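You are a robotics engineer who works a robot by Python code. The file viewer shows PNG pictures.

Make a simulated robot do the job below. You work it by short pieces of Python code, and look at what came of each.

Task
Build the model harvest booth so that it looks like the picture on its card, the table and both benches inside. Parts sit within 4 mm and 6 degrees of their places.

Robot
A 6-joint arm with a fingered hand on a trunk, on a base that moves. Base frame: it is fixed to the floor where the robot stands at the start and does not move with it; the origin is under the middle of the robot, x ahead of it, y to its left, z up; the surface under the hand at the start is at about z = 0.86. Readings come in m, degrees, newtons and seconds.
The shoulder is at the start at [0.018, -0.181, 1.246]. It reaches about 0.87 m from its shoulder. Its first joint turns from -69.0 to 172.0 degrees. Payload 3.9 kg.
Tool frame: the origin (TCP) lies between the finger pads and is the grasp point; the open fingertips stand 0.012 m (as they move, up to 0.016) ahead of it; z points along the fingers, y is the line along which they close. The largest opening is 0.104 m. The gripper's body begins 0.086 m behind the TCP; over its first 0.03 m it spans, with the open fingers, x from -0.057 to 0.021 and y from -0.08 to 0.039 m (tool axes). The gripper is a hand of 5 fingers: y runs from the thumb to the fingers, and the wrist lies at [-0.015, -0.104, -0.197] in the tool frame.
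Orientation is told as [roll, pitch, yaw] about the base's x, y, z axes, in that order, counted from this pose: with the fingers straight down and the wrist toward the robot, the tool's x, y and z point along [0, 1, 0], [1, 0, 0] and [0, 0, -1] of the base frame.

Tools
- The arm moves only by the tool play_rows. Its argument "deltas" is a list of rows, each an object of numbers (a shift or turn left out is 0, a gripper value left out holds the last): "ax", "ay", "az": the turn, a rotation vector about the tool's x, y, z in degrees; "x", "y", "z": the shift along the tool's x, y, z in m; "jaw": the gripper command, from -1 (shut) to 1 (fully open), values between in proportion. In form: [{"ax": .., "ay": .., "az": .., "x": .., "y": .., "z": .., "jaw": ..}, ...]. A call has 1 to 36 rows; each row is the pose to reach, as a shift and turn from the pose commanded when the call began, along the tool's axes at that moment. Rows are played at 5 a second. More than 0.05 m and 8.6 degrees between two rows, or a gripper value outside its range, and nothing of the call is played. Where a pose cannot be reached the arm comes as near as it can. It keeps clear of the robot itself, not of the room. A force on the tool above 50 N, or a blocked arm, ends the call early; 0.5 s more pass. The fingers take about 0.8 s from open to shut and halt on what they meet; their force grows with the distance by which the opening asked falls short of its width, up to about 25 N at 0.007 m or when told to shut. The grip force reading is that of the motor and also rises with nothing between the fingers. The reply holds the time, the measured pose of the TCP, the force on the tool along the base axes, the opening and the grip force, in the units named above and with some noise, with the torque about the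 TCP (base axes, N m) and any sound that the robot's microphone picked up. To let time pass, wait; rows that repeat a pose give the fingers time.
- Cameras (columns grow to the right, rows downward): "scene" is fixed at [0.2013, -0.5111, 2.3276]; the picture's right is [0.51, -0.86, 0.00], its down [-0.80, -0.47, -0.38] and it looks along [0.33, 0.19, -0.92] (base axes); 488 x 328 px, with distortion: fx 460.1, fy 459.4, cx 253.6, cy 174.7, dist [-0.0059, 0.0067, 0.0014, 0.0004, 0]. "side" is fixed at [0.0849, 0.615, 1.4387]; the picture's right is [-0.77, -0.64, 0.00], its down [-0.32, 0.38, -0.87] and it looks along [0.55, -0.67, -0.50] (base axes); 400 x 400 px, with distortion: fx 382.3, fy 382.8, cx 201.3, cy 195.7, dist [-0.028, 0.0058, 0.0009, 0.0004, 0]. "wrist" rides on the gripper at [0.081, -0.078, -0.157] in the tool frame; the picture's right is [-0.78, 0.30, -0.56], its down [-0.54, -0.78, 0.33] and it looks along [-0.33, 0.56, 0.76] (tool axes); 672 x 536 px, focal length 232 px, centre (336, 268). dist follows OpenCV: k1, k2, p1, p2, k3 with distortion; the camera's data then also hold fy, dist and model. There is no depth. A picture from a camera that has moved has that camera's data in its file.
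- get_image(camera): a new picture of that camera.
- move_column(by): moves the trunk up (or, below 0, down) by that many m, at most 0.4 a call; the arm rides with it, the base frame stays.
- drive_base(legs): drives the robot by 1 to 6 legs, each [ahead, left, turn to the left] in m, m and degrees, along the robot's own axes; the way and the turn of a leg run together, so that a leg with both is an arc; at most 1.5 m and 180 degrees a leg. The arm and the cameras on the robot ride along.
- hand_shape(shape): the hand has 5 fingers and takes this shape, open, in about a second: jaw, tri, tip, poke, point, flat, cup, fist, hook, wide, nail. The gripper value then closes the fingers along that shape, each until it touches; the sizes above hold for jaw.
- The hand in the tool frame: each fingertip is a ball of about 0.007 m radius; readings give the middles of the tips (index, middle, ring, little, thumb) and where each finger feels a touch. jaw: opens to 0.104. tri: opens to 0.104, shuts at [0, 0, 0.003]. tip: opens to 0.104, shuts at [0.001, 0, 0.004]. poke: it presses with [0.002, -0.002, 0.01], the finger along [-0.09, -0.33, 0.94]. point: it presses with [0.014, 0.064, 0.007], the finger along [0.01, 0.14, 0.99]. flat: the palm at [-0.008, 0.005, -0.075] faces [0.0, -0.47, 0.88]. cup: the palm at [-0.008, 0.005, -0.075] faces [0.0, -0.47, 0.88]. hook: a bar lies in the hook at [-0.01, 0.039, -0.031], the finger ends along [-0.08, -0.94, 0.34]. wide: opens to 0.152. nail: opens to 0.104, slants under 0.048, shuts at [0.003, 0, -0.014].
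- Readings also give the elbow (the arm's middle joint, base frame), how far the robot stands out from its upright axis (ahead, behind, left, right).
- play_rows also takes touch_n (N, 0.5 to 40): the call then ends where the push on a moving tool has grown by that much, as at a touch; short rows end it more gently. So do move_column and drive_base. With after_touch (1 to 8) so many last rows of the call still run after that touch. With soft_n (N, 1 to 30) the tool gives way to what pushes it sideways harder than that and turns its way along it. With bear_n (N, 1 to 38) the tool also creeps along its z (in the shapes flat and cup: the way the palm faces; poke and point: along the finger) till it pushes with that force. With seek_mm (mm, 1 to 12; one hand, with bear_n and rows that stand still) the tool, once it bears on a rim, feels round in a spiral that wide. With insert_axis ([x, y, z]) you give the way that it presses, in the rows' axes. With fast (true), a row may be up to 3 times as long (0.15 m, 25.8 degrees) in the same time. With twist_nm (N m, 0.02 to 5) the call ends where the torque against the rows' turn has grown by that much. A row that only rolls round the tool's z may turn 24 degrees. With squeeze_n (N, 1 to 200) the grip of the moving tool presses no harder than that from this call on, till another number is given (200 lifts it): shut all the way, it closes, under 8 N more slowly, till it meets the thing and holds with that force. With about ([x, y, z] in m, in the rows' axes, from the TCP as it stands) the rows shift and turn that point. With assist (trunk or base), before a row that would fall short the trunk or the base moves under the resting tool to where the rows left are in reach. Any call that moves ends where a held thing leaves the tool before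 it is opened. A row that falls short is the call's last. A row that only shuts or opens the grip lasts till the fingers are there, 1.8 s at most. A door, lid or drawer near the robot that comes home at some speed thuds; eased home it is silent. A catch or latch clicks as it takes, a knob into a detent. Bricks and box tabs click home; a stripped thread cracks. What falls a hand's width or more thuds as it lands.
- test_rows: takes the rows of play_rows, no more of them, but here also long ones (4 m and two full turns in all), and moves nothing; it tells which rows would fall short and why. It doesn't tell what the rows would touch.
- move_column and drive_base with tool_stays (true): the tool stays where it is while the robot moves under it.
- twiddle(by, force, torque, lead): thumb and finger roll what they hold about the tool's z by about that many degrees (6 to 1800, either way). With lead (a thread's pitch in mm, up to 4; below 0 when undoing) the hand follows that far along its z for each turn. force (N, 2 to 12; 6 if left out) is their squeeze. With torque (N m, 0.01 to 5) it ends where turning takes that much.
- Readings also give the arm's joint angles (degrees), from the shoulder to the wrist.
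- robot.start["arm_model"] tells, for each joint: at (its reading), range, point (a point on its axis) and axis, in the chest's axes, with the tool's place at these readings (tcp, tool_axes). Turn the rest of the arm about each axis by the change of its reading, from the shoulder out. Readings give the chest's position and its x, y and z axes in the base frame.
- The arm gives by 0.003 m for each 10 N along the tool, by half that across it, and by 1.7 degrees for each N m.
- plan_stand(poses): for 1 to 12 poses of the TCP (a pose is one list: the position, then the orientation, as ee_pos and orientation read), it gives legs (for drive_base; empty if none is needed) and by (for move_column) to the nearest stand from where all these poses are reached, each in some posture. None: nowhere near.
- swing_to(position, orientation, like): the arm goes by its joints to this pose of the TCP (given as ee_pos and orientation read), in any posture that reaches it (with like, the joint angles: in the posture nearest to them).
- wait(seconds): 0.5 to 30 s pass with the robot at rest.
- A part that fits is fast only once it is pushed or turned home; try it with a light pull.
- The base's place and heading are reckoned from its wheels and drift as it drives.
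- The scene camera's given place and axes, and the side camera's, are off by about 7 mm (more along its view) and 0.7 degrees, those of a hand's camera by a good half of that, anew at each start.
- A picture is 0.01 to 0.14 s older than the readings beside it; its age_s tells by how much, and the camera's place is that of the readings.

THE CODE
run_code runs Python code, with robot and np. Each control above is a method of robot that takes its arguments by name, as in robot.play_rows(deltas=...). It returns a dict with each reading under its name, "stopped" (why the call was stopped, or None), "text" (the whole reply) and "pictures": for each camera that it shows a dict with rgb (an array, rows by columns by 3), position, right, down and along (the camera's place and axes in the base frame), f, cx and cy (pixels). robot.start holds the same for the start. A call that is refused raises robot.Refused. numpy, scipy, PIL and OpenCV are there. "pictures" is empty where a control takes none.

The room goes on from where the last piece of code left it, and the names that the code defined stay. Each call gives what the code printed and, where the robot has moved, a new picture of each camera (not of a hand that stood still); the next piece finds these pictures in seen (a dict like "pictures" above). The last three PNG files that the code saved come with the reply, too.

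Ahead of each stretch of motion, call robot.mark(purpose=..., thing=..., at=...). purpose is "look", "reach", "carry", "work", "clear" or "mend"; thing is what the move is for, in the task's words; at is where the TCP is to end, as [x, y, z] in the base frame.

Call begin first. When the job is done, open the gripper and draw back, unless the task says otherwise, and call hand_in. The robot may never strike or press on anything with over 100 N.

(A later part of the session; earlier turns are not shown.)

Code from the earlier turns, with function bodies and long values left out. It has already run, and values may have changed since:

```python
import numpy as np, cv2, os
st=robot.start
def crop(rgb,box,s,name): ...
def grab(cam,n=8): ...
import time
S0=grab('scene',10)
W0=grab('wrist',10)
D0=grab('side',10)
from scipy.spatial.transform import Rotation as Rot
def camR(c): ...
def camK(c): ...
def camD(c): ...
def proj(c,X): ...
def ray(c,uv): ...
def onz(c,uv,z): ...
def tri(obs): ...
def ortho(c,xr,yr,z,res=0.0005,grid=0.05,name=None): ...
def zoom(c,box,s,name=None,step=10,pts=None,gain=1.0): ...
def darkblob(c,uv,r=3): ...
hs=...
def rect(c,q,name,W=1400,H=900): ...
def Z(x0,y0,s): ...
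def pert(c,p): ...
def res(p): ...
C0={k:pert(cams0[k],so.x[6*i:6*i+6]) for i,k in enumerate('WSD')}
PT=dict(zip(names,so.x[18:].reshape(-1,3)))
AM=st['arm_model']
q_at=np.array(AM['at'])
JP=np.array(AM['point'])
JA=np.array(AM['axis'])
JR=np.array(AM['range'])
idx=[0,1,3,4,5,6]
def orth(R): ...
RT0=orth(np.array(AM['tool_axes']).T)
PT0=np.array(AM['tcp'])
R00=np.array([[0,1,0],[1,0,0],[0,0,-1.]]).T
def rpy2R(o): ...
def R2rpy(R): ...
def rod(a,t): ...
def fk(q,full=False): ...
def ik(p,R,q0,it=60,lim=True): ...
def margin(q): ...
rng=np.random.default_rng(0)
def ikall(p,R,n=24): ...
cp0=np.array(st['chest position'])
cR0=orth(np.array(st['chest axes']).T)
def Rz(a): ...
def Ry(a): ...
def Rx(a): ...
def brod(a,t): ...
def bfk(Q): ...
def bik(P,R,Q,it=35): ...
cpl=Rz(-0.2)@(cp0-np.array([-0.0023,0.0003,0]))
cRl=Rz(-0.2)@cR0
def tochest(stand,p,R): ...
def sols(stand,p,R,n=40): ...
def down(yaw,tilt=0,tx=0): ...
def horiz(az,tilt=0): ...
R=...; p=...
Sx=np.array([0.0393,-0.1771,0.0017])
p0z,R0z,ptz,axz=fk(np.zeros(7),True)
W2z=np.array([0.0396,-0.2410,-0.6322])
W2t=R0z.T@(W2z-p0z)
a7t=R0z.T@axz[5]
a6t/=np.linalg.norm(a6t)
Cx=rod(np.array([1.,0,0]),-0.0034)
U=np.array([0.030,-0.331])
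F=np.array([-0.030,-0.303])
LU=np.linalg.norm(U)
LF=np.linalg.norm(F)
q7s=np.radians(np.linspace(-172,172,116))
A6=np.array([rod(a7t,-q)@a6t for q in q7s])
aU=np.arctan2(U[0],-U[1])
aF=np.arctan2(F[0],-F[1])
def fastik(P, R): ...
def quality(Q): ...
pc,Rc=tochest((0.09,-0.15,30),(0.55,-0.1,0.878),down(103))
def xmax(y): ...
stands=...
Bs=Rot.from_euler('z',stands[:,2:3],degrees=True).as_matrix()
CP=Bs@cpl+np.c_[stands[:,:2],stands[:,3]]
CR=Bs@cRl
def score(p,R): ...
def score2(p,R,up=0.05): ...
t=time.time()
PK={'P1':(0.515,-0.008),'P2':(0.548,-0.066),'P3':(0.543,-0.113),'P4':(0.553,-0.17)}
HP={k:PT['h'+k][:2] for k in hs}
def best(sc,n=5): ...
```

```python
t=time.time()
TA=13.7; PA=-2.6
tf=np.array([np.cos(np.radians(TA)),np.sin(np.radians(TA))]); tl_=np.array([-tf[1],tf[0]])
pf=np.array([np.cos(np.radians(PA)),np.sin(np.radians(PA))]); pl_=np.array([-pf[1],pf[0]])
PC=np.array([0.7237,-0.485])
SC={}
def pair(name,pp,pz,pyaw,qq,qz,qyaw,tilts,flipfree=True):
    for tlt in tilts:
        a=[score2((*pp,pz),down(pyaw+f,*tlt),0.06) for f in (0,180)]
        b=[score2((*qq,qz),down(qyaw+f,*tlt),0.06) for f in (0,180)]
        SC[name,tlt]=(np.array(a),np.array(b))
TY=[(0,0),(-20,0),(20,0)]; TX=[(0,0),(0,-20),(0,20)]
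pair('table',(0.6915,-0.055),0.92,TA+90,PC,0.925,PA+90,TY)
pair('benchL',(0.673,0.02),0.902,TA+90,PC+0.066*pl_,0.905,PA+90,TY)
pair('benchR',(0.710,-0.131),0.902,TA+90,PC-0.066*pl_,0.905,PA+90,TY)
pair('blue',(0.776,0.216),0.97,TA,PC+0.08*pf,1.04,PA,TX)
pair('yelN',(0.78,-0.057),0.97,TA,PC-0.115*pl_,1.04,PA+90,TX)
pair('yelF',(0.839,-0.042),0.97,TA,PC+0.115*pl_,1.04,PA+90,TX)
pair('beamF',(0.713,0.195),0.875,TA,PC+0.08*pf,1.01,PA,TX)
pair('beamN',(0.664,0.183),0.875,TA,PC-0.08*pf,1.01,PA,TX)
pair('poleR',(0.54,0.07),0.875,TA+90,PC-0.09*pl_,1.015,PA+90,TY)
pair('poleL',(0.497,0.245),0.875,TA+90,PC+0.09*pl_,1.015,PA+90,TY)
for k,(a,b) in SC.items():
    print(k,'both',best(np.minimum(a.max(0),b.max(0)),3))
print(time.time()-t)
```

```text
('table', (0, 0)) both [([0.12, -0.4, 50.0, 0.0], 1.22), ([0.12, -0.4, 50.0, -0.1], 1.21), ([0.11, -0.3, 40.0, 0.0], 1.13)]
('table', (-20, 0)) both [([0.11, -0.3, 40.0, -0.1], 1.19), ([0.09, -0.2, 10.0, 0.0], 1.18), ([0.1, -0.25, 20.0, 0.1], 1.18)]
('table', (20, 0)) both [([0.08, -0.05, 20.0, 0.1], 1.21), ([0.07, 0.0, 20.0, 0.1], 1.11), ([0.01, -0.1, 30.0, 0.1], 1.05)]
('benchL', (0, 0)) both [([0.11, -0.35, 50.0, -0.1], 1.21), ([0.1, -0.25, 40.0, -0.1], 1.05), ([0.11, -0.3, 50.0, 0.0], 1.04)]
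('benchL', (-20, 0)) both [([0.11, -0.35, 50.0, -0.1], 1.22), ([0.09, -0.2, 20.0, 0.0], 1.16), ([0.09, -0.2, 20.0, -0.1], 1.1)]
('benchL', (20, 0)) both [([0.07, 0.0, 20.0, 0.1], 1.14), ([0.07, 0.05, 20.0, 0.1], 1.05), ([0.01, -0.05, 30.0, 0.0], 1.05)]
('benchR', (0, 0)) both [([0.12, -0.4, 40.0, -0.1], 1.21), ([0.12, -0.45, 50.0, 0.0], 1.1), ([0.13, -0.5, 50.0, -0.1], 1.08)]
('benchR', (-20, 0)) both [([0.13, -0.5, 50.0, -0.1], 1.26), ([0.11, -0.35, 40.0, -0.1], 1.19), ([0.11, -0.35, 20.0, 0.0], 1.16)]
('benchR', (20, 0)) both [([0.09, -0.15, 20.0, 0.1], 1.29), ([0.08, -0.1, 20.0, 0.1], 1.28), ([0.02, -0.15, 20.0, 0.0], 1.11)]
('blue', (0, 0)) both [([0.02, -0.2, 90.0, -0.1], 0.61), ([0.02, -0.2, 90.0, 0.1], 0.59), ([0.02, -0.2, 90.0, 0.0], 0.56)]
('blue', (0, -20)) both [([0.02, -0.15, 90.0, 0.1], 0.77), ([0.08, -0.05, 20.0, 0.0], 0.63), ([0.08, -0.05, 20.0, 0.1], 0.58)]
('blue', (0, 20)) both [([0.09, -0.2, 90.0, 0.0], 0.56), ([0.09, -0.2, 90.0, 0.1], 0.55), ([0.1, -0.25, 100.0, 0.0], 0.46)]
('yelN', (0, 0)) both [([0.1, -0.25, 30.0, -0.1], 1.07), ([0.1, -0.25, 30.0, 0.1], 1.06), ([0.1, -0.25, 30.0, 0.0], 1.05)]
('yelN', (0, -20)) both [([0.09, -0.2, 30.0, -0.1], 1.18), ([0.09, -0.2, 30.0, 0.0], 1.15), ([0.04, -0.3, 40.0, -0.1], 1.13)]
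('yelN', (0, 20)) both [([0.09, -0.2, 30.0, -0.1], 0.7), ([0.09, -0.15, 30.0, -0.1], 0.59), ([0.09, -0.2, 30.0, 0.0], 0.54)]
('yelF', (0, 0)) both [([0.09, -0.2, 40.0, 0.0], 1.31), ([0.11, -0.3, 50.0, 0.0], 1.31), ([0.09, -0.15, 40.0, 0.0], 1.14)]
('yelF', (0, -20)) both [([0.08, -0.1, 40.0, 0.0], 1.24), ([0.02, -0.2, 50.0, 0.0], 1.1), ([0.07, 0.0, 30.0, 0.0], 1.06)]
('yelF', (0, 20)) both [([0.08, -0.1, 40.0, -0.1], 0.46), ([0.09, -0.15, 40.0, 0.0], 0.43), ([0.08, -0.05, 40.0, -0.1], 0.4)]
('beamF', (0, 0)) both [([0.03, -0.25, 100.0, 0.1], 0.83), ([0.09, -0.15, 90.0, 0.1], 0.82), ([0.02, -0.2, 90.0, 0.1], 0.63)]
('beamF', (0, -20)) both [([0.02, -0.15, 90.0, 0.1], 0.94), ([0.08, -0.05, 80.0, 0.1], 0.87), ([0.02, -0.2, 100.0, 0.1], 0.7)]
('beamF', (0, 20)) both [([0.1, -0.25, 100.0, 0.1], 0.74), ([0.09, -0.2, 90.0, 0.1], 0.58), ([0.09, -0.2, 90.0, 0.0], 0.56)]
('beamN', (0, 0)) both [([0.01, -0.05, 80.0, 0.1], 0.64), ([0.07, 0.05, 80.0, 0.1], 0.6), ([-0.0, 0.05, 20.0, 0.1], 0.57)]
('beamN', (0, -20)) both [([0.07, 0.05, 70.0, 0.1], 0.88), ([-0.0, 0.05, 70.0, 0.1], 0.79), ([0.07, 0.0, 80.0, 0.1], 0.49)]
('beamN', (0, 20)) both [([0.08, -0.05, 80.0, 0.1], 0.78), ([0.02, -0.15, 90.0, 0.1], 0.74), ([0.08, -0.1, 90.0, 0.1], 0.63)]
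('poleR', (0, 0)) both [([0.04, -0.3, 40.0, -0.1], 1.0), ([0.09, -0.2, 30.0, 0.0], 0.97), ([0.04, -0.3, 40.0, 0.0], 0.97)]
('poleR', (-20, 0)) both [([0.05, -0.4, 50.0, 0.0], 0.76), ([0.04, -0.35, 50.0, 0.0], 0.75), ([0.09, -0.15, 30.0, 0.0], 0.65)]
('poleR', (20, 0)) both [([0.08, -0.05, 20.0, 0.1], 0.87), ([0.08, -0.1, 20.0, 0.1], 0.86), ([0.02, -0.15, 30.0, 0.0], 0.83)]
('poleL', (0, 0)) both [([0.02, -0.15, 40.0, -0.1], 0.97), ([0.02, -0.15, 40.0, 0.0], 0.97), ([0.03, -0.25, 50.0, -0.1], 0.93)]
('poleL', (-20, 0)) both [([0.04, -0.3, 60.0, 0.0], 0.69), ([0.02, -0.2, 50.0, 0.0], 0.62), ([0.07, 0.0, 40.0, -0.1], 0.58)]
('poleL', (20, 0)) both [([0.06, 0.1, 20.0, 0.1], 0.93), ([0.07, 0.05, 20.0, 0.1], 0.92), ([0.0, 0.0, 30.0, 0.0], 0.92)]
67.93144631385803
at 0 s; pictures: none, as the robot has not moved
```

```python
def solset(p,R,up=0.05):
    out=[]
    for u in (0,up):
        P=np.einsum('nji,nj->ni',CR,np.array(p)+[0,0,u]-CP); RR=CR.transpose(0,2,1)@R
        i,Q=fastik(P,RR)
        if len(i)==0: return {}
        sv,m=quality(Q); out.append((i,Q,np.minimum(sv/0.06,m/12)))
    D={}; U_={}
    for i,q,s_ in zip(*out[1]): U_.setdefault(i,[]).append((q,s_))
    for i,q,s_ in zip(*out[0]):
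        b=[s2 for q2,s2 in U_.get(i,[]) if np.abs(q2-q).max()<25]
        if b and min(s_,max(b))>0.3: D.setdefault(i,[]).append((q,min(s_,max(b))))
    return D
def merge(*Ds):
    o={}
    for tag,D in enumerate(Ds):
        for i,l in D.items(): o.setdefault(i,[]).extend([(q,s_,tag) for q,s_ in l])
    return o
def link(A,B):
    L=[(i,a,b) for i in A if i in B for a in A[i] for b in B[i]]
    sc=np.zeros(len(stands)); info={}
    if not L: return sc,info
    Qa=np.array([l[1][0] for l in L]);Qb=np.array([l[2][0] for l in L])
    ts=np.linspace(0,1,9); Q=(Qa[:,None]*(1-ts)[:,None]+Qb[:,None]*ts[:,None]).reshape(-1,7)
    pp,RR,pts,axs=bfk(Q); J=np.concatenate([np.cross(axs,pp[:,None]-pts),0.2*axs],2)
    dt=np.sign(np.linalg.det(J)).reshape(-1,9); same=np.abs(dt.sum(1))==9
    for l,sm in zip(L,same):
        v=min(l[1][1],l[2][1])*(1 if sm else 0.3)
        if v>sc[l[0]]: sc[l[0]]=v; info[l[0]]=(l[1],l[2],sm)
    return sc,info
def show(sc,info,n=3):
    for i in np.argsort(-sc)[:n]:
        if sc[i]>0:
            a,b,sm=info[i]; print('   ',stands[i].round(2),round(sc[i],2),a[0].round(0)[idx],a[2],b[0].round(0)[idx],b[2],sm)
t=time.time()
LK={}
def pair2(name,pp,pz,pyaw,qq,qz,qyaw,tlt=(0,0)):
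    A=merge(*[solset((*pp,pz),down(pyaw+f,*tlt)) for f in (0,180)]); B=merge(*[solset((*qq,qz),down(qyaw+f,*tlt)) for f in (0,180)])
    LK[name,tlt]=link(A,B); print(name,tlt); show(*LK[name,tlt])
pair2('table',(0.6915,-0.055),0.92,TA+90,PC,0.925,PA+90)
pair2('benchL',(0.673,0.02),0.902,TA+90,PC+0.066*pl_,0.905,PA+90)
pair2('benchR',(0.710,-0.131),0.902,TA+90,PC-0.066*pl_,0.905,PA+90)
pair2('blue',(0.776,0.216),0.97,TA,PC+0.08*pf,1.04,PA)
pair2('yelN',(0.78,-0.057),0.97,TA,PC-0.115*pl_,1.04,PA+90)
pair2('yelF',(0.839,-0.042),0.97,TA,PC+0.115*pl_,1.04,PA+90)
pair2('beamF',(0.713,0.195),0.875,TA,PC+0.08*pf,1.01,PA)
pair2('beamN',(0.664,0.183),0.875,TA,PC-0.08*pf,1.01,PA)
pair2('poleR',(0.54,0.07),0.875,TA+90,PC-0.09*pl_,1.015,PA+90)
pair2('poleL',(0.497,0.245),0.875,TA+90,PC+0.09*pl_,1.015,PA+90)
A=merge(solset((*PK['P3'],0.878),down(102)))
for k in ('BL','BR','FL','FR'):
    B=merge(*[solset((*HP[k],0.96),horiz(az),0.03) for az in (-2.6,87.4,-92.6)])
    LK['post',k]=link(A,B); print('post',k); show(*LK['post',k])
print(time.time()-t)
```

```text
table (0, 0)
    [ 0.12 -0.4  50.    0.  ] 1.23 [ 51.   9.  64.  37. -91. -51.] 0 [-50. 127.  83. -74.  73. -31.] 1 True
    [ 0.12 -0.45 50.   -0.1 ] 1.05 [ 64.   4.  57.  32. -96. -47.] 0 [-38. 133.  85. -68.  84. -33.] 1 True
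    [ 0.08 -0.1  30.    0.1 ] 0.95 [ 39.  16.  66.  50. -95. -75.] 0 [ 24.  40.  59.   0. -96. 102.] 1 True
benchL (0, 0)
    [ 0.1  -0.25 40.   -0.1 ] 1.02 [  56.   15.   57. -136.   97.  117.] 0 [-38. 133. 104. 103. -75. 158.] 1 True
    [ 0.1  -0.25 30.   -0.1 ] 0.94 [  63.    2.   44. -143.   94.  110.] 0 [ 34.  57.  61. -96.  97. 105.] 0 True
    [ 0.08 -0.05 30.    0.1 ] 0.94 [ 38.  13.  65.  47. -93. -75.] 0 [ 28.  36.  52.  -4. -92. 102.] 1 True
benchR (0, 0)
    [ 0.13 -0.5  50.   -0.1 ] 1.13 [ 61.   7.  60.  35. -96. -48.] 0 [-38. 130.  88. -71.  83. -31.] 1 True
    [ 0.11 -0.35 40.    0.  ] 1.01 [ 46.  10.  70.  42. -97. -58.] 0 [-54. 128.  79. -77.  66. -39.] 1 True
    [ 0.09 -0.15 30.    0.1 ] 0.94 [ 40.  19.  59.  52. -93. -80.] 0 [ 21.  40.  58.   2. -92. 103.] 1 True
blue (0, 0)
    [ 0.02 -0.2  90.   -0.1 ] 0.59 [-33. 114.  70.  83. -50.  79.] 0 [127. 106.  51. -17. -92. -35.] 0 True
    [ 0.08 -0.1  80.   -0.1 ] 0.55 [  28.   76.   79. -138.   89. -132.] 0 [133. 103.  53. -19. -97. -44.] 0 True
    [ 0.02 -0.2  90.    0.  ] 0.52 [-52. 116.  68.  83. -36.  90.] 0 [151. 104.  50. -33. -80. -46.] 0 True
yelN (0, 0)
    [ 0.08 -0.1  20.    0.1 ] 0.81 [ 44.  -5.  61.  -9. -66.   9.] 0 [ 45.  40.  49.  -8. -94.  83.] 1 True
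    [ 0.08 -0.1  20.    0.  ] 0.67 [ 49.  -5.  70.  -9. -81.   7.] 0 [  53.   43.   53.  -12. -104.   75.] 1 True
    [ 0.09 -0.15 20.    0.1 ] 0.61 [ 46. -10.  55. -15. -64.  13.] 0 [  40.   37.   59.   -9. -102.   86.] 1 True
yelF (0, 0)
    [ 0.07  0.05 20.    0.1 ] 0.83 [ 55.  11.  40.   8. -57.  -3.] 0 [ 50.  31.  46. -17. -97.  86.] 1 True
    [ 0.09 -0.15 30.    0.1 ] 0.76 [ 54.   2.  42.  -9. -58.  17.] 0 [ 27.  58.  75.  88. -92. -65.] 0 True
    [ 0.09 -0.15 20.    0.  ] 0.75 [ 67.  -8.  34. -12. -64.  14.] 0 [-56. 133.  59.  13.  67.  66.] 0 True
beamF (0, 0)
    [ 0.09 -0.15 90.    0.1 ] 0.87 [  -6.   63.   74. -151.   61. -104.] 0 [157. 117.  54. -23. -76. -59.] 0 True
    [  0.03  -0.25 100.     0.1 ] 0.82 [  12.   61.   40. -149.   51. -123.] 0 [151. 120.  49. -23. -69. -46.] 0 True
    [ 0.02 -0.2  90.    0.  ] 0.56 [-59. 113.  81.  56. -34. 121.] 0 [155. 104.  50. -34. -76. -48.] 0 True
beamN (0, 0)
    [ 0.01 -0.05 80.    0.1 ] 0.7 [ -12.   67.   79. -148.   55. -108.] 0 [161. 115.  59. -24. -83. -70.] 0 True
    [-0.    0.05 20.    0.1 ] 0.53 [ 46. -13.  35. -24. -45.  24.] 0 [ 21.  62.  58.  61. -56.  -7.] 0 True
    [ 0.06  0.1  70.   -0.1 ] 0.43 [ -35.  115.   78.  146.  -87. -144.] 1 [109. 123.  37.  15. -95. -50.] 0 True
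poleR (0, 0)
    [ 0.02 -0.2  30.    0.1 ] 0.79 [ 43. -11.  50.  26. -78. -70.] 0 [ 44.  39.  46.  -9. -98.  93.] 1 True
    [ 0.09 -0.15 30.    0.1 ] 0.69 [  26.    1.   67. -143.   82.  104.] 0 [  19.   66.   64. -156.  100.  -87.] 1 True
    [ 0.08 -0.1  30.    0.1 ] 0.68 [  22.    7.   72. -138.   84.  103.] 0 [  21.   68.   55. -155.   93.  -92.] 1 True
poleL (0, 0)
    [ 0.07  0.05 30.    0.1 ] 0.72 [ 20. -13.  89.  22. -93. -67.] 0 [ 31.  49.  56.   4. -98.  93.] 1 True
    [ 0.01 -0.05 40.    0.1 ] 0.66 [ 34.  -6.  67.  28. -81. -61.] 0 [  34.   49.   50.    3. -100.   99.] 1 True
    [ 0.06  0.1  30.    0.1 ] 0.56 [ 16.  -6.  95.  29. -96. -66.] 0 [ 37.  51.  43.   2. -89.  88.] 1 True
post BL
    [ 0.12 -0.4  50.    0.  ] 1.47 [  23.   17.   91. -134.   87.  133.] 0 [ 14.  19.  95. 109.  91. -16.] 0 True
    [ 0.11 -0.35 50.    0.  ] 1.43 [  17.   26.   96. -126.   85.  134.] 0 [  8.  28.  99. 118.  94. -14.] 0 True
    [ 0.12 -0.45 50.    0.  ] 1.41 [  28.   10.   84. -141.   87.  131.] 0 [ 20.  12.  89. 102.  89. -16.] 0 True
post BR
    [ 0.13 -0.5  60.    0.1 ] 1.46 [ 23.   1.  84.  25. -77. -42.] 0 [ -14.   29.   74.  -57.  -90. -150.] 0 True
    [ 0.13 -0.5  50.    0.1 ] 1.42 [  31.    3.   61. -146.   69.  120.] 0 [ -4.  30.  92. 120.  90.   5.] 0 True
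    [ 0.12 -0.45 60.    0.1 ] 1.42 [ 16.   6.  94.  30. -79. -40.] 0 [ -21.   35.   75.  -51.  -89. -145.] 0 True
post FL
    [ 0.11 -0.35 50.    0.1 ] 1.58 [  12.   21.   84. -129.   73.  122.] 0 [ -9.   4. 104.  94.  90.  -4.] 0 True
    [ 0.05 -0.45 50.    0.  ] 1.56 [  36.   15.   69. -136.   83.  124.] 0 [ 10.  -0. 103.  90.  89. -21.] 0 True
    [ 0.05 -0.4  50.    0.  ] 1.56 [  30.   21.   76. -130.   84.  125.] 0 [  4.   8. 110.  98.  92. -21.] 0 True
post FR
    [ 0.05 -0.4  50.    0.1 ] 1.58 [ 25.   7.  81.  36. -81. -52.] 0 [ -25.   27.   85.  -63.  -87. -149.] 0 True
    [ 0.12 -0.4  50.    0.1 ] 1.57 [ 17.  -1.  93.  28. -84. -49.] 0 [ -32.   21.   93.  -70.  -90. -148.] 0 True
    [ 0.04 -0.35 50.    0.1 ] 1.49 [ 19.  13.  88.  42. -82. -50.] 0 [ -31.   33.   85.  -57.  -87. -143.] 0 True
29.51378035545349
at 0 s; pictures: none, as the robot has not moved
```

```python
zoom(W0,(0,230,560,536),2.3,'a.png',step=20,gain=1.5)
zoom(D0,(200,130,400,400),4,'b.png',step=20,gain=1.6)
zoom(S0,(0,180,440,328),3,'c.png',step=20,gain=1.5)
```

```text
at 0 s; pictures: a.png, b.png, c.png
```

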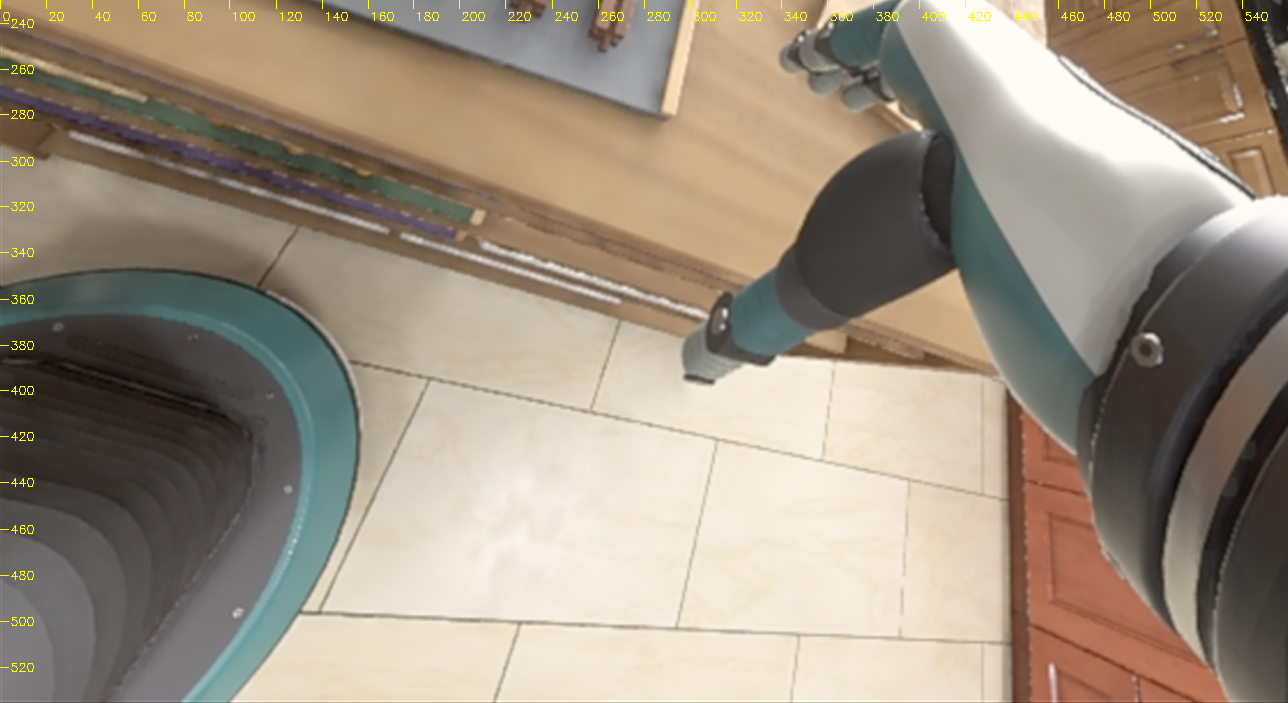

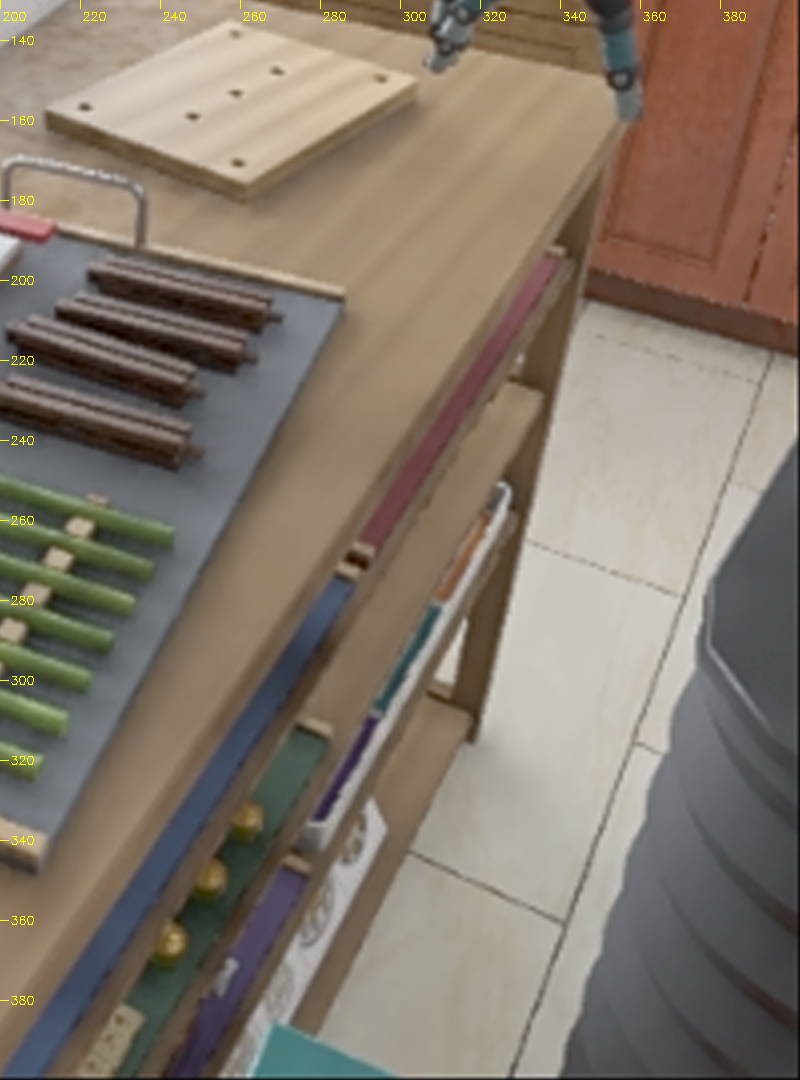

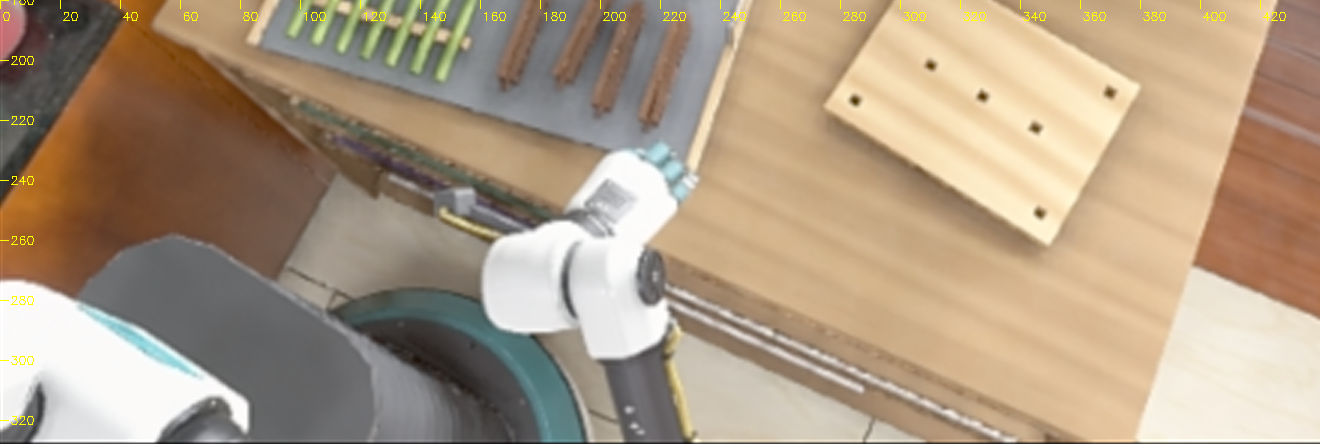

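```python
W,S,D=C0['W'],C0['S'],C0['D']
for uv in [(152/3,180+33/3),(700/3,180+262/3),(1080/3,180+430/3)]: print('edge S',onz(S,uv,0.858))
for uv in [(0,230+18/2.3),(500/2.3,230+200/2.3),(985/2.3,230+368/2.3)]: print('edge W',onz(W,uv,0.858))
rim=np.array([(0,288),(100,270),(200,275),(300,312),(350,370),(358,450),(335,550),(290,625),(235,700)])/2.3+[0,230]
for z in (0.15,0.22,0.3):
    p=onz(W,rim,z); print(z,np.hypot(p[:,0],p[:,1]).round(3),np.degrees(np.arctan2(p[:,1],p[:,0])).round(0))
print('red cabinet',onz(W,(437,400),0),onz(W,(440,530),0),onz(D,(345,205),0),onz(D,(399,218),0))
print('leg',onz(D,(318,315),0))
# post positions
for k,a,b in [('P1',(168.8,206.3),(181.3,173)),('P2',(187,206),(202,174)),('P3',(199.8,216),(211.8,182)),('P4',(215.8,220),(227.3,186))]:
    A=onz(S,a,0.88);B=onz(S,b,0.88); print(k,A,B,np.degrees(np.arctan2(*(B-A)[[1,0]])),np.linalg.norm(B-A))
ortho(W,(0.45,0.68),(-0.23,0.05),0.884,res=0.00025,grid=0.02,name='a.png')
```

```text
edge S [0.3176 0.3635 0.858 ]
edge S [ 0.4122 -0.3102  0.858 ]
edge S [ 0.4629 -0.732   0.858 ]
edge W [0.3585 0.0383 0.858 ]
edge W [ 0.3828 -0.1851  0.858 ]
edge W [ 0.4395 -0.6398  0.858 ]
0.15 [0.289 0.29  0.287 0.288 0.289 0.282 0.285 0.282 0.286] [  46.   31.   12.  -13.  -35.  -57.  -80.  -95. -109.]
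0.22 [0.277 0.283 0.285 0.291 0.293 0.284 0.281 0.273 0.273] [  42.   27.    9.  -15.  -35.  -55.  -76.  -91. -104.]
0.3 [0.265 0.277 0.285 0.295 0.297 0.287 0.278 0.266 0.259] [ 36.  22.   6. -16. -34. -53. -72. -86. -98.]
red cabinet [ 0.7258 -1.8442  0.    ] [ 0.0496 -1.9281  0.    ] [ 0.7617 -1.8286  0.    ] [ 0.4119 -1.8996  0.    ]
leg [ 0.4758 -0.753   0.    ]
P1 [ 0.4728 -0.0234  0.88  ] [0.5932 0.0078 0.88  ] 14.532623204506306 0.12434719873655384
P2 [ 0.5043 -0.0748  0.88  ] [ 0.6259 -0.0551  0.88  ] 9.202520610908335 0.1231959259656466
P3 [ 0.4968 -0.1303  0.88  ] [ 0.6181 -0.0997  0.88  ] 14.157084908247775 0.12508640910425256
P4 [ 0.5119 -0.1829  0.88  ] [ 0.6324 -0.1526  0.88  ] 14.145002739858052 0.1242042216069673
at 0 s; pictures: a.png
```

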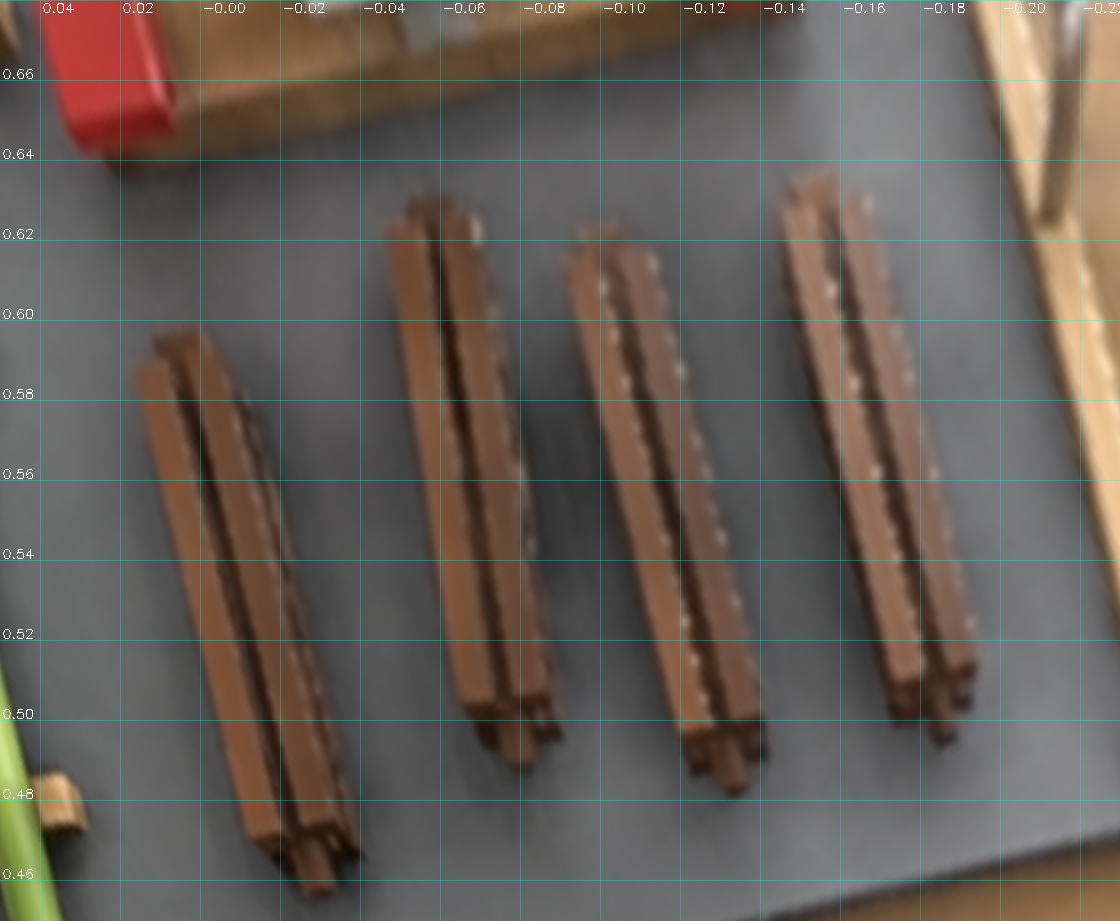

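```python
def world_pts(stand,q):
    x,y,h=stand[:3]; dz=stand[3] if len(stand)>3 else 0
    B=Rz(h); cp=B@cpl+[x,y,dz]; cR=B@cRl
    p,R,pts,axs=fk(q,True)
    W2=p+R@W2t; W1=W2-0.0625*axs[4]
    return {k:(cp+cR@v).round(3) for k,v in dict(E=pts[2],W1=W1,W2=W2).items()}
def solB(stand,p,R):
    pc,Rc=tochest(stand,p,R); i,Q=fastik(pc[None],Rc[None])
    if len(Q)==0: return None
    Q=Q[(Q[:,5]<0)&(Q[:,1]<88)]
    if len(Q)==0: return None
    sv,m=quality(Q); k=np.argmax(np.minimum(sv/0.06,m/12)); return Q[k],sv[k],m[k]
PKs={'P1':((0.501,-0.017),14.5),'P2':((0.538,-0.070),9.2),'P3':((0.531,-0.122),14.2),'P4':((0.545,-0.175),14.1)}
poses={k:((*v[0],0.877),down(v[1]+90)) for k,v in PKs.items()}
poses.update({k+'u':((*v[0],0.96),down(v[1]+90)) for k,v in PKs.items()})
for k in ('BL','BR','FL','FR'):
    poses[k]=((*HP[k],0.96),horiz(PA)); poses[k+'u']=((*(HP[k]-0.05*pf),1.03),horiz(PA))
def search(poses,xs=(0.03,0.06,0.1),ys=np.arange(-0.6,0.11,0.05),hs_=range(-20,91,5),dzs=(0,0.05,0.1),n=8,sel=lambda Q:(Q[:,5]<0)&(Q[:,1]<88)):
    ST=np.array([(0.076-0.12*y-b,y,h,dz) for b in xs for y in ys for h in hs_ for dz in dzs])
    Bs=Rot.from_euler('z',ST[:,2:3],degrees=True).as_matrix(); CP=Bs@cpl+np.c_[ST[:,:2],ST[:,3]]; CR=Bs@cRl
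    tot=np.full(len(ST),9.); act=np.arange(len(ST))
    for k,(p,R) in poses.items():
        P=np.einsum('nji,nj->ni',CR[act],np.array(p)-CP[act]); i,Q=fastik(P,CR[act].transpose(0,2,1)@R); sc=np.zeros(len(act))
        if len(i):
            ok=sel(Q); i=i[ok];Q=Q[ok]
        if len(i):
            sv,m=quality(Q); np.maximum.at(sc,i,np.minimum(sv/0.06,m/12))
        tot[act]=np.minimum(tot[act],sc); act=act[sc>0.1]
        if len(act)==0: break
    o=np.argsort(-tot)[:n]
    return [(ST[i].round(3).tolist(),round(float(tot[i]),2)) for i in o]
res_=search(poses); print(res_)
for stand in [res_[0][0]]:
    for k,(p,R) in poses.items():
        s_=solB(stand,p,R); print(k,s_[0].round(0)[idx],round(s_[1],3),round(s_[2]),world_pts(stand,s_[0]))
```

```text
[([0.012, -0.3, 55.0, 0.1], 0.26), ([0.04, -0.2, 40.0, 0.1], 0.26), ([0.064, -0.15, 30.0, 0.1], 0.23), ([0.052, -0.3, 55.0, 0.1], 0.2), ([0.07, -0.2, 40.0, 0.1], 0.18), ([0.018, -0.35, 60.0, 0.1], 0.17), ([0.006, -0.25, 45.0, 0.1], 0.15), ([0.082, -0.3, 55.0, 0.1], 0.15)]
P1 [ 20.  14.  87.  41. -81. -49.] 0.101 34 {'E': array([ 0.31 , -0.327,  1.052]), 'W1': array([ 0.492, -0.088,  1.103]), 'W2': array([ 0.541, -0.114,  1.075])}
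P2 [ 15.  23.  90.  49. -76. -45.] 0.096 39 {'E': array([ 0.336, -0.382,  1.059]), 'W1': array([ 0.519, -0.143,  1.101]), 'W2': array([ 0.569, -0.17 ,  1.075])}
P3 [  7.  32.  96.  59. -75. -47.] 0.089 40 {'E': array([ 0.348, -0.443,  1.071]), 'W1': array([ 0.52 , -0.194,  1.102]), 'W2': array([ 0.571, -0.219,  1.075])}
P4 [ -0.  43.  98.  70. -68. -48.] 0.078 46 {'E': array([ 0.368, -0.501,  1.104]), 'W1': array([ 0.535, -0.246,  1.103]), 'W2': array([ 0.584, -0.272,  1.075])}
P1u [ 23.  16.  98.  44. -91. -40.] 0.094 24 {'E': array([ 0.329, -0.326,  1.062]), 'W1': array([ 0.487, -0.095,  1.182]), 'W2': array([ 0.541, -0.114,  1.158])}
P2u [ 17.  28. 101.  52. -85. -35.] 0.085 30 {'E': array([ 0.361, -0.393,  1.074]), 'W1': array([ 0.513, -0.151,  1.179]), 'W2': array([ 0.569, -0.17 ,  1.158])}
P3u [  8.  40. 107.  65. -79. -36.] 0.071 36 {'E': array([ 0.38 , -0.465,  1.1  ]), 'W1': array([ 0.514, -0.203,  1.18 ]), 'W2': array([ 0.57 , -0.219,  1.158])}
P4u [ -3.  57. 109.  78. -65. -37.] 0.053 35 {'E': array([ 0.407, -0.534,  1.164]), 'W1': array([ 0.528, -0.256,  1.18 ]), 'W2': array([ 0.584, -0.272,  1.158])}
BL [  21.   28.   31.  -72.  -69. -144.] 0.042 28 {'E': array([ 0.372, -0.377,  1.082]), 'W1': array([ 0.594, -0.289,  0.894]), 'W2': array([ 0.618, -0.261,  0.945])}
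BLu [   4.   31.   67.  -59.  -83. -163.] 0.081 9 {'E': array([ 0.337, -0.452,  1.067]), 'W1': array([ 0.556, -0.272,  0.955]), 'W2': array([ 0.568, -0.258,  1.015])}
BR [ -10.   45.   42.  -53.  -61. -131.] 0.047 40 {'E': array([ 0.351, -0.539,  1.112]), 'W1': array([ 0.573, -0.527,  0.904]), 'W2': array([ 0.603, -0.491,  0.945])}
BRu [ -41.   60.   78.  -28.  -82. -132.] 0.048 25 {'E': array([ 0.353, -0.627,  1.204]), 'W1': array([ 0.523, -0.524,  0.973]), 'W2': array([ 0.553, -0.488,  1.015])}
FL [  -6.   20.   73.  -69.  -88. -156.] 0.09 16 {'E': array([ 0.256, -0.464,  1.036]), 'W1': array([ 0.44 , -0.272,  0.887]), 'W2': array([ 0.456, -0.253,  0.945])}
FLu [ -14.   20.   95.  -70.  -96. -169.] 0.108 3 {'E': array([ 0.23 , -0.498,  1.04 ]), 'W1': array([ 0.399, -0.26 ,  0.953]), 'W2': array([ 0.406, -0.25 ,  1.015])}
FR [ -41.   42.   81.  -45.  -87. -131.] 0.08 25 {'E': array([ 0.269, -0.634,  1.147]), 'W1': array([ 0.413, -0.52 ,  0.904]), 'W2': array([ 0.444, -0.483,  0.945])}
FRu [ -62.   55.  105.  -32. -105. -124.] 0.044 4 {'E': array([ 0.303, -0.672,  1.238]), 'W1': array([ 0.361, -0.521,  0.98 ]), 'W2': array([ 0.394, -0.481,  1.015])}
at 0 s; pictures: none, as the robot has not moved
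```

```python
def mkstands(xs=(0.03,0.07),ys=np.arange(-0.7,0.16,0.05),hs_=range(-30,91,10),dzs=(0,0.1)):
    global stands,CP,CR
    stands=np.array([(0.076-0.12*y-b,y,h,dz) for b in xs for y in ys for h in hs_ for dz in dzs])
    Bs=Rot.from_euler('z',stands[:,2:3],degrees=True).as_matrix(); CP=Bs@cpl+np.c_[stands[:,:2],stands[:,3]]; CR=Bs@cRl
    return (len(xs),len(ys),len(hs_),len(dzs))
shp=mkstands(); YS=np.arange(-0.7,0.16,0.05); HS=list(range(-30,91,10))
def scB(p,R,zmin=0.93,br=-1):
    P=np.einsum('nji,nj->ni',CR,np.array(p)-CP); i,Q=fastik(P,CR.transpose(0,2,1)@R); sc=np.zeros(len(stands))
    if len(i):
        pp,RR,pts,axs=bfk(Q); W1=pp+RR@W2t-0.0625*axs[:,4]; W1z=CP[i,2]+np.einsum('nj,nj->n',CR[i,2],W1)
        sv,m=quality(Q); ok=(Q[:,5]*br>0)&(Q[:,1]<88)&(W1z>zmin)
        np.maximum.at(sc,i[ok],np.minimum(sv/0.06,m/12)[ok])
    return sc
def scB2(p,R,up=0.05,**k): return np.minimum(scB(p,R,**k),scB(np.array(p)+[0,0,up],R,**k))
def mp(d,b=0,z=1):
    print('      '+' | '.join(k.ljust(len(HS)) for k in d))
    for iy,y in enumerate(YS):
        print('%5.2f '%y+' | '.join(''.join(('.' if v<0.1 else str(min(9,int(v*7)))) for v in sc.reshape(shp)[b,iy,:,z]) for sc in d.values()))
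for tl in (0,-25):
    d={'pickall':np.min([scB2((*v[0],0.877),down(v[1]+90,tl),0.08) for v in PKs.values()],0)}
    for az in (PA,PA+90):
        for k in ('BL','BR','FL','FR'): d[k+'%d'%az]=scB2((*HP[k],0.955),horiz(az,tl),0.04)
    print('tilt',tl); mp(d,0,1); mp(d,0,0)
```

```text
0.60 .........277. | ............. | ............. | ............. | ............. | ....1332123.. | ...4542...... | ......65..... | ..4763.......
-0.55 ........1684. | ............. | ............. | ............. | ............. | ....243203... | ...3554...... | .....554..... | .387514......
-0.50 ........266.. | ............. | ............. | ............. | ............. | ....3431.3... | ...1456...... | ....4643..... | 17874.2......
-0.45 ........252.. | ............. | ............. | ............. | ............. | ....3431..... | ....353...... | ...36533..... | 57775........
-0.40 ........25... | ............. | ............. | ............. | ............. | ....34334.... | .....33.1.... | ..276414..... | 46777........
-0.35 ........3.... | ............. | ............. | ............. | ............. | ....344.3.... | ............. | .16753....... | .5677........
-0.30 ........1.... | ............. | ............. | ............. | ............. | .....45.2.... | ............. | .57752....... | ..466........
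-0.25 ............. | ............. | ............. | ............. | ............. | .....24.2.... | ............. | 3677543...... | ...34.2......
-0.20 ............. | ............. | ............. | ............. | ............. | ......2..2... | ............. | .5676........ | .............
-0.15 ............. | ............. | ............. | ............. | ............. | ............. | ............. | .2567........ | .............
-0.10 ............. | ............. | ............. | ............. | ............. | ............. | ............. | ..356........ | .............
-0.05 ............. | ............. | ............. | ............. | ............. | ............. | ............. | ...14........ | .............
 0.00 ............. | ............. | ............. | ............. | ............. | ............. | ............. | ............. | .............
 0.05 .....1....... | ............. | ............. | ............. | ..2.......... | ............. | ............. | ............. | .............
 0.10 .....5....... | ............. | ............. | ............. | ....222...... | ............. | ............. | ............. | .............
 0.15 .....4....... | ............. | ............. | ............. | ............. | ............. | ............. | ............. | .............
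tilt -25
      pickall       | BL-2          | BR-2          | FL-2          | FR-2          | BL87          | BR87          | FL87          | FR87         
-0.70 ............3 | ............. | ............. | ............. | ............. | ......344302. | ...4665422... | .......3543.1 | ....387711...
-0.65 ...........68 | ............. | ............. | ............. | .......11.... | .....14443.1. | ...46653..... | ......176431. | ...287653....
-0.60 .........2797 | ............. | .......1..... | ............. | .......31.... | .....355421.. | ...455422.... | ......4762... | ..188652.....
-0.55 .........2883 | ............. | .....022..4.. | ............. | ......431.... | ....14543.2.. | ...35541..... | .....3875.1.. | .168753......
-0.50 .........385. | ............. | .....232..... | ............. | .....353..... | ....255431... | ....454...... | ....287723... | .59864.......
-0.45 .........46.. | ...........2. | ....2441.4... | ........0.... | ....2752.2... | ....355322... | ....245...... | ...178752.... | 388762.......
-0.40 .........64.. | ...........3. | ....343...... | ......121.... | ...1684..3... | ....3543..... | .....24...... | ...68753..... | 477753.......
-0.35 ........15... | ..........1.. | ....453.2.... | ......331.... | ..05772.3.... | ....2442..... | .......0..... | ..487642..... | .56761.......
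-0.30 ........5.... | ......01..3.. | ....441...... | .....3530.... | ..4675.2..... | .....443..... | ............. | .388752...... | ..4660.......
-0.25 .......13.... | ......11..... | ....33....... | ....1653..... | .35672....... | .....245..... | ............. | 168764....... | ...343.......
-0.20 .......5..... | .....120.4... | ....12.1..... | ...05751.3... | 24567.2...... | ......13.1... | ............. | .57763....... | .....1.......
-0.15 ......4...... | .....22...... | .......4..... | ...4874.1.... | 23455........ | ............. | ............. | .15665....... | .............
-0.10 .....34...... | .....21.0.... | .......5..... | ..36771...... | .2353........ | ............. | ............. | ..2566....... | .............
-0.05 ....27....... | .....10.4.... | .......22.... | .25675.3..... | .12402....... | ............. | ............. | ...144....... | .............
 0.00 ...175....... | ........2.... | ............. | 145673....... | ...2.4....... | ............. | ............. | .....0....... | .............
 0.05 ...484....... | ........2.... | ............. | .3456.1...... | ...0120...... | ............. | ............. | ............. | .............
 0.10 ..3682....... | ........3.... | ............. | 23355.2...... | .....11...... | ............. | ............. | ............. | .............
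 0.15 ..3772....... | ............. | ............. | ..243........ | ............. | ............. | ............. | ............. | .............
      pickall       | BL-2          | BR-2          | FL-2          | FR-2          | BL87          | BR87          | FL87          | FR87         
-0.70 ...........58 | ............. | ......3785... | ............. | ........34... | .....267775.. | ...28886..... | .......1897.. | .....776.....
-0.65 ..........696 | ............. | .....06993... | .........1... | ........63... | .....47776... | ..168874..... | .......5981.. | ....786......
-0.60 .........177. | .........12.. | .....39992... | ........14... | .......390... | ....178774... | ..488751..... | ......2994... | ...6984......
-0.55 .........174. | ........243.. | ....06998.... | ........34... | ......187.... | ....48876.... | ..57774...... | ......897.... | ..5986.......
-0.50 .........25.. | .......3552.. | ....39994.... | ........54... | ......693.... | ...278764.... | ..36763...... | .....698..... | .39973.......
-0.45 .........33.. | ......4676... | ...17999..... | .......183... | .....499..... | ...577750.... | ...5664...... | ....5985..... | 18986........
-0.40 .........3... | .....37984... | ...48996..... | .......591... | ....3995..... | ...57764..... | ...2554...... | ...3988...... | 59985........
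-0.35 ............. | ....169981... | ..27899...... | ......297.... | ...2897...... | ...46752..... | ....244...... | ..29974...... | 68985........
-0.30 ........1.... | ....38996.... | .157899...... | ......694.... | ..1899....... | ...36651..... | ......2...... | .17986....... | 36775........
-0.25 ............. | ...169993.... | .356796...... | .....4991.... | ..6896....... | ....565...... | ............. | .59973....... | .2665........
-0.20 ............. | ...47998..... | ..45782...... | ....2998..... | .4789........ | ....255...... | ............. | 389861....... | ...44........
-0.15 ......2...... | ..267896..... | ..2468....... | ...1899...... | 26788........ | .....24...... | ............. | 47886........ | ....02.......
-0.10 ............. | ..367892..... | ...356....... | ...6996...... | 45787........ | .......1..... | ............. | .5777........ | .............
-0.05 .....0....... | ..15789...... | ....35....... | ..4899....... | 35675........ | ............. | ............. | ..566........ | .............
 0.00 ............. | ...4678...... | .....11...... | .26897....... | 14564........ | ............. | ............. | ...353....... | .............
 0.05 ....3........ | ...3576...... | ............. | 056891....... | .1455........ | ............. | ............. | .....2....... | .............
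 0.10 ....5........ | ....355...... | ............. | 45679........ | ...33........ | ............. | ............. | ............. | .............
 0.15 ...35........ | .....35...... | ............. | 34678........ | ....0........ | ............. | ............. | ............. | .............
at 0 s; pictures: none, as the robot has not moved
```

```python
YS=np.arange(-0.6,-0.09,0.05); HS=list(range(-20,81,10))
shp=mkstands(xs=(0.03,),ys=YS,hs_=HS,dzs=(-0.06,0,0.05))
for tl,az,z in ((0,PA+90,1),(-15,PA,0),(-15,PA,1),(-15,PA+90,1),(-30,PA,1)):
    d={k:scB2((*v[0],0.877),down(v[1]+90,tl),0.06) for k,v in PKs.items()}
    for k in ('BL','BR','FL','FR'): d[k]=scB2((*HP[k],0.955),horiz(az,tl),0.03,zmin=0.925)
    print('tilt',tl,az,z); mp(d,0,z)
```

```text
tilt 0 87.4 1
      P1          | P2          | P3          | P4          | BL          | BR          | FL          | FR         
-0.60 ........279 | .......3899 | .......4999 | .......6997 | ...1332134. | ..4543.2... | ....165.... | .4763.3....
-0.55 .......1799 | .......4999 | .......5997 | ......17884 | ...243203.. | ..3554..... | ....554.... | 387514.....
-0.50 .......2899 | .......5997 | ......07785 | ......3576. | ...3431.4.. | ..1456..... | ...4643.... | 7874.3.....
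-0.45 .......3998 | ......17985 | ......3576. | ......2473. | ...3431.1.. | ...354..... | ..365334... | 7775.......
-0.40 .......5785 | ......3686. | ......2373. | .....0155.. | ...34334... | ....34.2... | .276414.... | 6777.......
-0.35 ......1466. | ......4573. | ......055.. | ......16... | ...344.3... | ........... | 17753.3.... | 5677.......
-0.30 ......2374. | .....2265.. | ......06... | ......44... | ....45.3... | ........... | 57752...... | .466.......
-0.25 .......35.. | ......26... | ......44... | ......6.... | ....24.3... | ........... | 677543..... | ..34.2.....
-0.20 .......61.. | ......54... | ......6.... | .....44.... | .....2..2.. | ........... | 5676.3..... | ....0......
-0.15 ......24... | .....06.... | .....44.... | .....6..... | ........... | ........... | 2567.2..... | ...........
-0.10 ......6.... | .....54.... | .....6..... | ....25..... | ........... | ........... | .356.2..... | ...........
tilt -15 -2.6 0
      P1          | P2          | P3          | P4          | BL          | BR          | FL          | FR         
-0.60 ........399 | ........599 | ........698 | .......1886 | ........12. | ....39982.. | .......151. | ......292..
-0.55 ........399 | ........699 | .......0876 | .......3573 | .......233. | ....6996... | .......36.. | ......89...
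-0.50 ........498 | .......1886 | .......2563 | .......345. | ......2452. | ...39992... | .......56.. | .....694...
-0.45 ........676 | .......2673 | .......335. | ......115.. | .....3565.. | ..17997.... | ......185.. | ....499....
-0.40 ........554 | .......545. | ......014.. | .......13.. | ....36774.. | ..48992.... | ......492.. | ...3993....
-0.35 .......325. | ......1251. | .......13.. | .......4... | ...16886... | .27898..... | .....189... | ..2896.....
-0.30 ........22. | ......014.. | .......4... | ......3.... | ...38984... | 156794..... | .....696... | .0788......
-0.25 ........2.. | .......4... | ......21... | ......3.... | ..169980... | 35678...... | ....4991... | .6793......
-0.20 .......3... | ......22... | ......3.... | .....5..... | ..47895.... | .4578...... | ...2997.... | 4679.......
-0.15 ........... | ......3.... | .....5..... | ....13..... | .267892.... | .3466...... | ..0799..... | 5676.......
-0.10 ......1.... | .....5..... | ....13..... | ....6...... | .26787..... | ..354...... | ..6894..... | 567........
tilt -15 -2.6 1
      P1          | P2          | P3          | P4          | BL          | BR          | FL          | FR         
-0.60 ........399 | ........599 | ........699 | .......2997 | ........... | ....1343... | ........... | ......453..
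-0.55 ........499 | ........699 | .......1897 | .......4984 | ........... | ...13441... | ........11. | .....264...
-0.50 ........499 | .......1897 | .......3985 | .......786. | ........... | ...3554.2.. | .......23.. | ....1762...
-0.45 ........697 | .......3985 | .......586. | ......2763. | .......0... | ..25652.... | ......244.. | ....684....
-0.40 .......1885 | .......686. | ......1663. | ......464.. | ......11... | ..3664.2... | ......553.. | ...596.....
-0.35 .......386. | ......1863. | ......465.. | .....245... | .....221.0. | ..4663..... | .....3651.. | ..4882.....
-0.30 .......664. | ......575.. | .....235... | ....0163... | ....133.... | ..56500.... | ....1763... | .3685......
-0.25 ......355.. | .....255... | .....163... | .....35.... | ....342.1.. | ..464...... | ....585.... | 15680......
-0.20 ......251.. | .....264... | .....35.... | ....06..... | ...2441.... | ..252...... | ...4972.... | 4566.......
-0.15 ......52... | ....045.... | .....6..... | ....45..... | ...243.2... | ...2....... | ..3895..... | 3562.......
-0.10 .....13.... | ....161.... | ....44..... | ....7...... | ...342..... | .....2..... | .168800.... | 345........
tilt -15 87.4 1
      P1          | P2          | P3          | P4          | BL          | BR          | FL          | FR         
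-0.60 ........399 | ........599 | ........699 | .......2997 | ...366550.. | .46764..... | .....4982.. | .19864.....
-0.55 ........499 | ........699 | .......1897 | .......4984 | ..1566542.. | .36653..... | ....2885... | 07874......
-0.50 ........499 | .......1897 | .......3985 | .......786. | ..356542... | ..5653..... | ...18881... | 59861......
-0.45 ........697 | .......3985 | .......586. | ......2763. | ..36653.... | ..3555..... | ..07875.... | 9975.......
-0.40 .......1885 | .......686. | ......1663. | ......464.. | ..35642.... | ...455..... | ..6875..... | 8875.......
-0.35 .......386. | ......1863. | ......465.. | .....245... | ..25541.... | ....33..... | .49763..... | 7876.......
-0.30 .......664. | ......575.. | .....235... | ....0163... | ...454..... | ........... | 398742..... | 4676.......
-0.25 ......355.. | .....255... | .....163... | .....35.... | ...355..... | ........... | 78862...... | .455.......
-0.20 ......251.. | .....264... | .....35.... | ....06..... | ....34..... | ........... | 78763...... | ..13.......
-0.15 ......52... | ....045.... | .....6..... | ....45..... | .....2..... | ........... | 6776....... | ...........
-0.10 .....13.... | ....161.... | ....44..... | ....7...... | ........... | ........... | 2566....... | ...........
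tilt -30 -2.6 1
      P1          | P2          | P3          | P4          | BL          | BR          | FL          | FR         
-0.60 .........69 | ........289 | ........299 | ........498 | .......144. | ....39981.. | .......23.. | ......38...
-0.55 .........69 | ........299 | ........398 | ........785 | ......2573. | ...06997... | .......33.. | .....185...
-0.50 ........079 | ........498 | ........686 | .......1861 | .....37871. | ...39996... | .......52.. | .....691...
-0.45 ........198 | ........696 | .......0862 | .......564. | ....16996.. | ..17999.... | ......281.. | ....597....
-0.40 ........386 | .......0973 | .......464. | ......264.. | ....39994.. | ..49998.... | ......57... | ...3994....
-0.35 ........674 | .......475. | .......63.. | ......641.. | ...169993.. | .279992.... | .....295... | ..2997.....
-0.30 .......173. | .......75.. | ......63... | .....651... | ...39999... | 157899..... | .....693... | .18991.....
-0.25 .......631. | ......651.. | .....440... | ....462.... | ..169996... | 357897..... | ....499.... | .6996......
-0.20 ......33... | .....351... | ....351.... | ...364..... | ..48999.... | .46896..... | ...2996.... | 4899.......
-0.15 .....13.... | ....262.... | ...263..... | ..1463..... | .268998.... | .35782..... | ..18991.... | 7898.......
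-0.10 .....4..... | ...1640.... | ..0363..... | ..275...... | .368995.... | ..3671..... | ..6996..... | 6897.......
at 0 s; pictures: none, as the robot has not moved
```

```python
YS=np.arange(-0.56,-0.39,0.04); HS=list(range(-30,86,5))
shp=mkstands(xs=(0.025,),ys=YS,hs_=HS,dzs=(0,))
tl=-15
d={k:scB2((*v[0],0.879),down(v[1]+90,tl),0.08) for k,v in PKs.items()}
for k in ('BL','BR','FL','FR'): d[k]=scB2((*HP[k],0.955),horiz(PA+90,tl),0.05,zmin=0.925)
for iy,y in enumerate(YS):
    print(round(y,2),round(0.076-0.12*y-0.025,3),{k:(HS[int(np.argmax(v.reshape(shp)[0,iy,:,0]))],round(float(v.reshape(shp)[0,iy,:,0].max()),2)) for k,v in d.items()})
A=[robot.get_image(camera='wrist') for i in range(5)]
print(A[0].keys())
for a in A: p=a['pictures']['wrist']; print(p['position'],p['right'],p['along'],p['f'])
print(st['pictures']['wrist']['position'])
```

```text
-0.56 0.118 {'P1': (75, 1.77), 'P2': (70, 1.69), 'P3': (65, 1.53), 'P4': (60, 1.34), 'BL': (25, 0.93), 'BR': (5, 0.98), 'FL': (45, 1.32), 'FR': (-5, 1.37)}
-0.52 0.113 {'P1': (75, 1.6), 'P2': (65, 1.59), 'P3': (60, 1.33), 'P4': (60, 1.12), 'BL': (20, 0.93), 'BR': (10, 0.94), 'FL': (25, 1.28), 'FR': (-10, 1.39)}
-0.48 0.109 {'P1': (70, 1.52), 'P2': (65, 1.43), 'P3': (60, 1.14), 'P4': (60, 1.02), 'BL': (20, 0.93), 'BR': (10, 0.89), 'FL': (20, 1.26), 'FR': (-15, 1.4)}
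-0.44 0.104 {'P1': (65, 1.43), 'P2': (60, 1.35), 'P3': (60, 1.0), 'P4': (55, 0.89), 'BL': (15, 0.92), 'BR': (25, 0.84), 'FL': (15, 1.25), 'FR': (-15, 1.34)}
-0.4 0.099 {'P1': (65, 1.2), 'P2': (60, 1.16), 'P3': (60, 0.88), 'P4': (55, 0.8), 'BL': (15, 0.89), 'BR': (25, 0.82), 'FL': (5, 1.31), 'FR': (-15, 1.27)}
dict_keys(['stopped', 'text', 'taken', 'pictures'])
[ 0.3038 -0.1706  1.2238] [ 0.2957 -0.7761  0.557 ] [ 0.5561 -0.3343 -0.761 ] 232.1
[ 0.3038 -0.1706  1.2238] [ 0.2957 -0.7761  0.557 ] [ 0.5561 -0.3343 -0.761 ] 232.1
[ 0.3038 -0.1706  1.2238] [ 0.2957 -0.7761  0.557 ] [ 0.5561 -0.3343 -0.761 ] 232.1
[ 0.3038 -0.1706  1.2238] [ 0.2957 -0.7761  0.557 ] [ 0.5561 -0.3343 -0.761 ] 232.1
[ 0.3038 -0.1706  1.2238] [ 0.2957 -0.7761  0.557 ] [ 0.5561 -0.3343 -0.761 ] 232.1
[ 0.3038 -0.1706  1.2238]
at 0 s; pictures: none, as the robot has not moved
```

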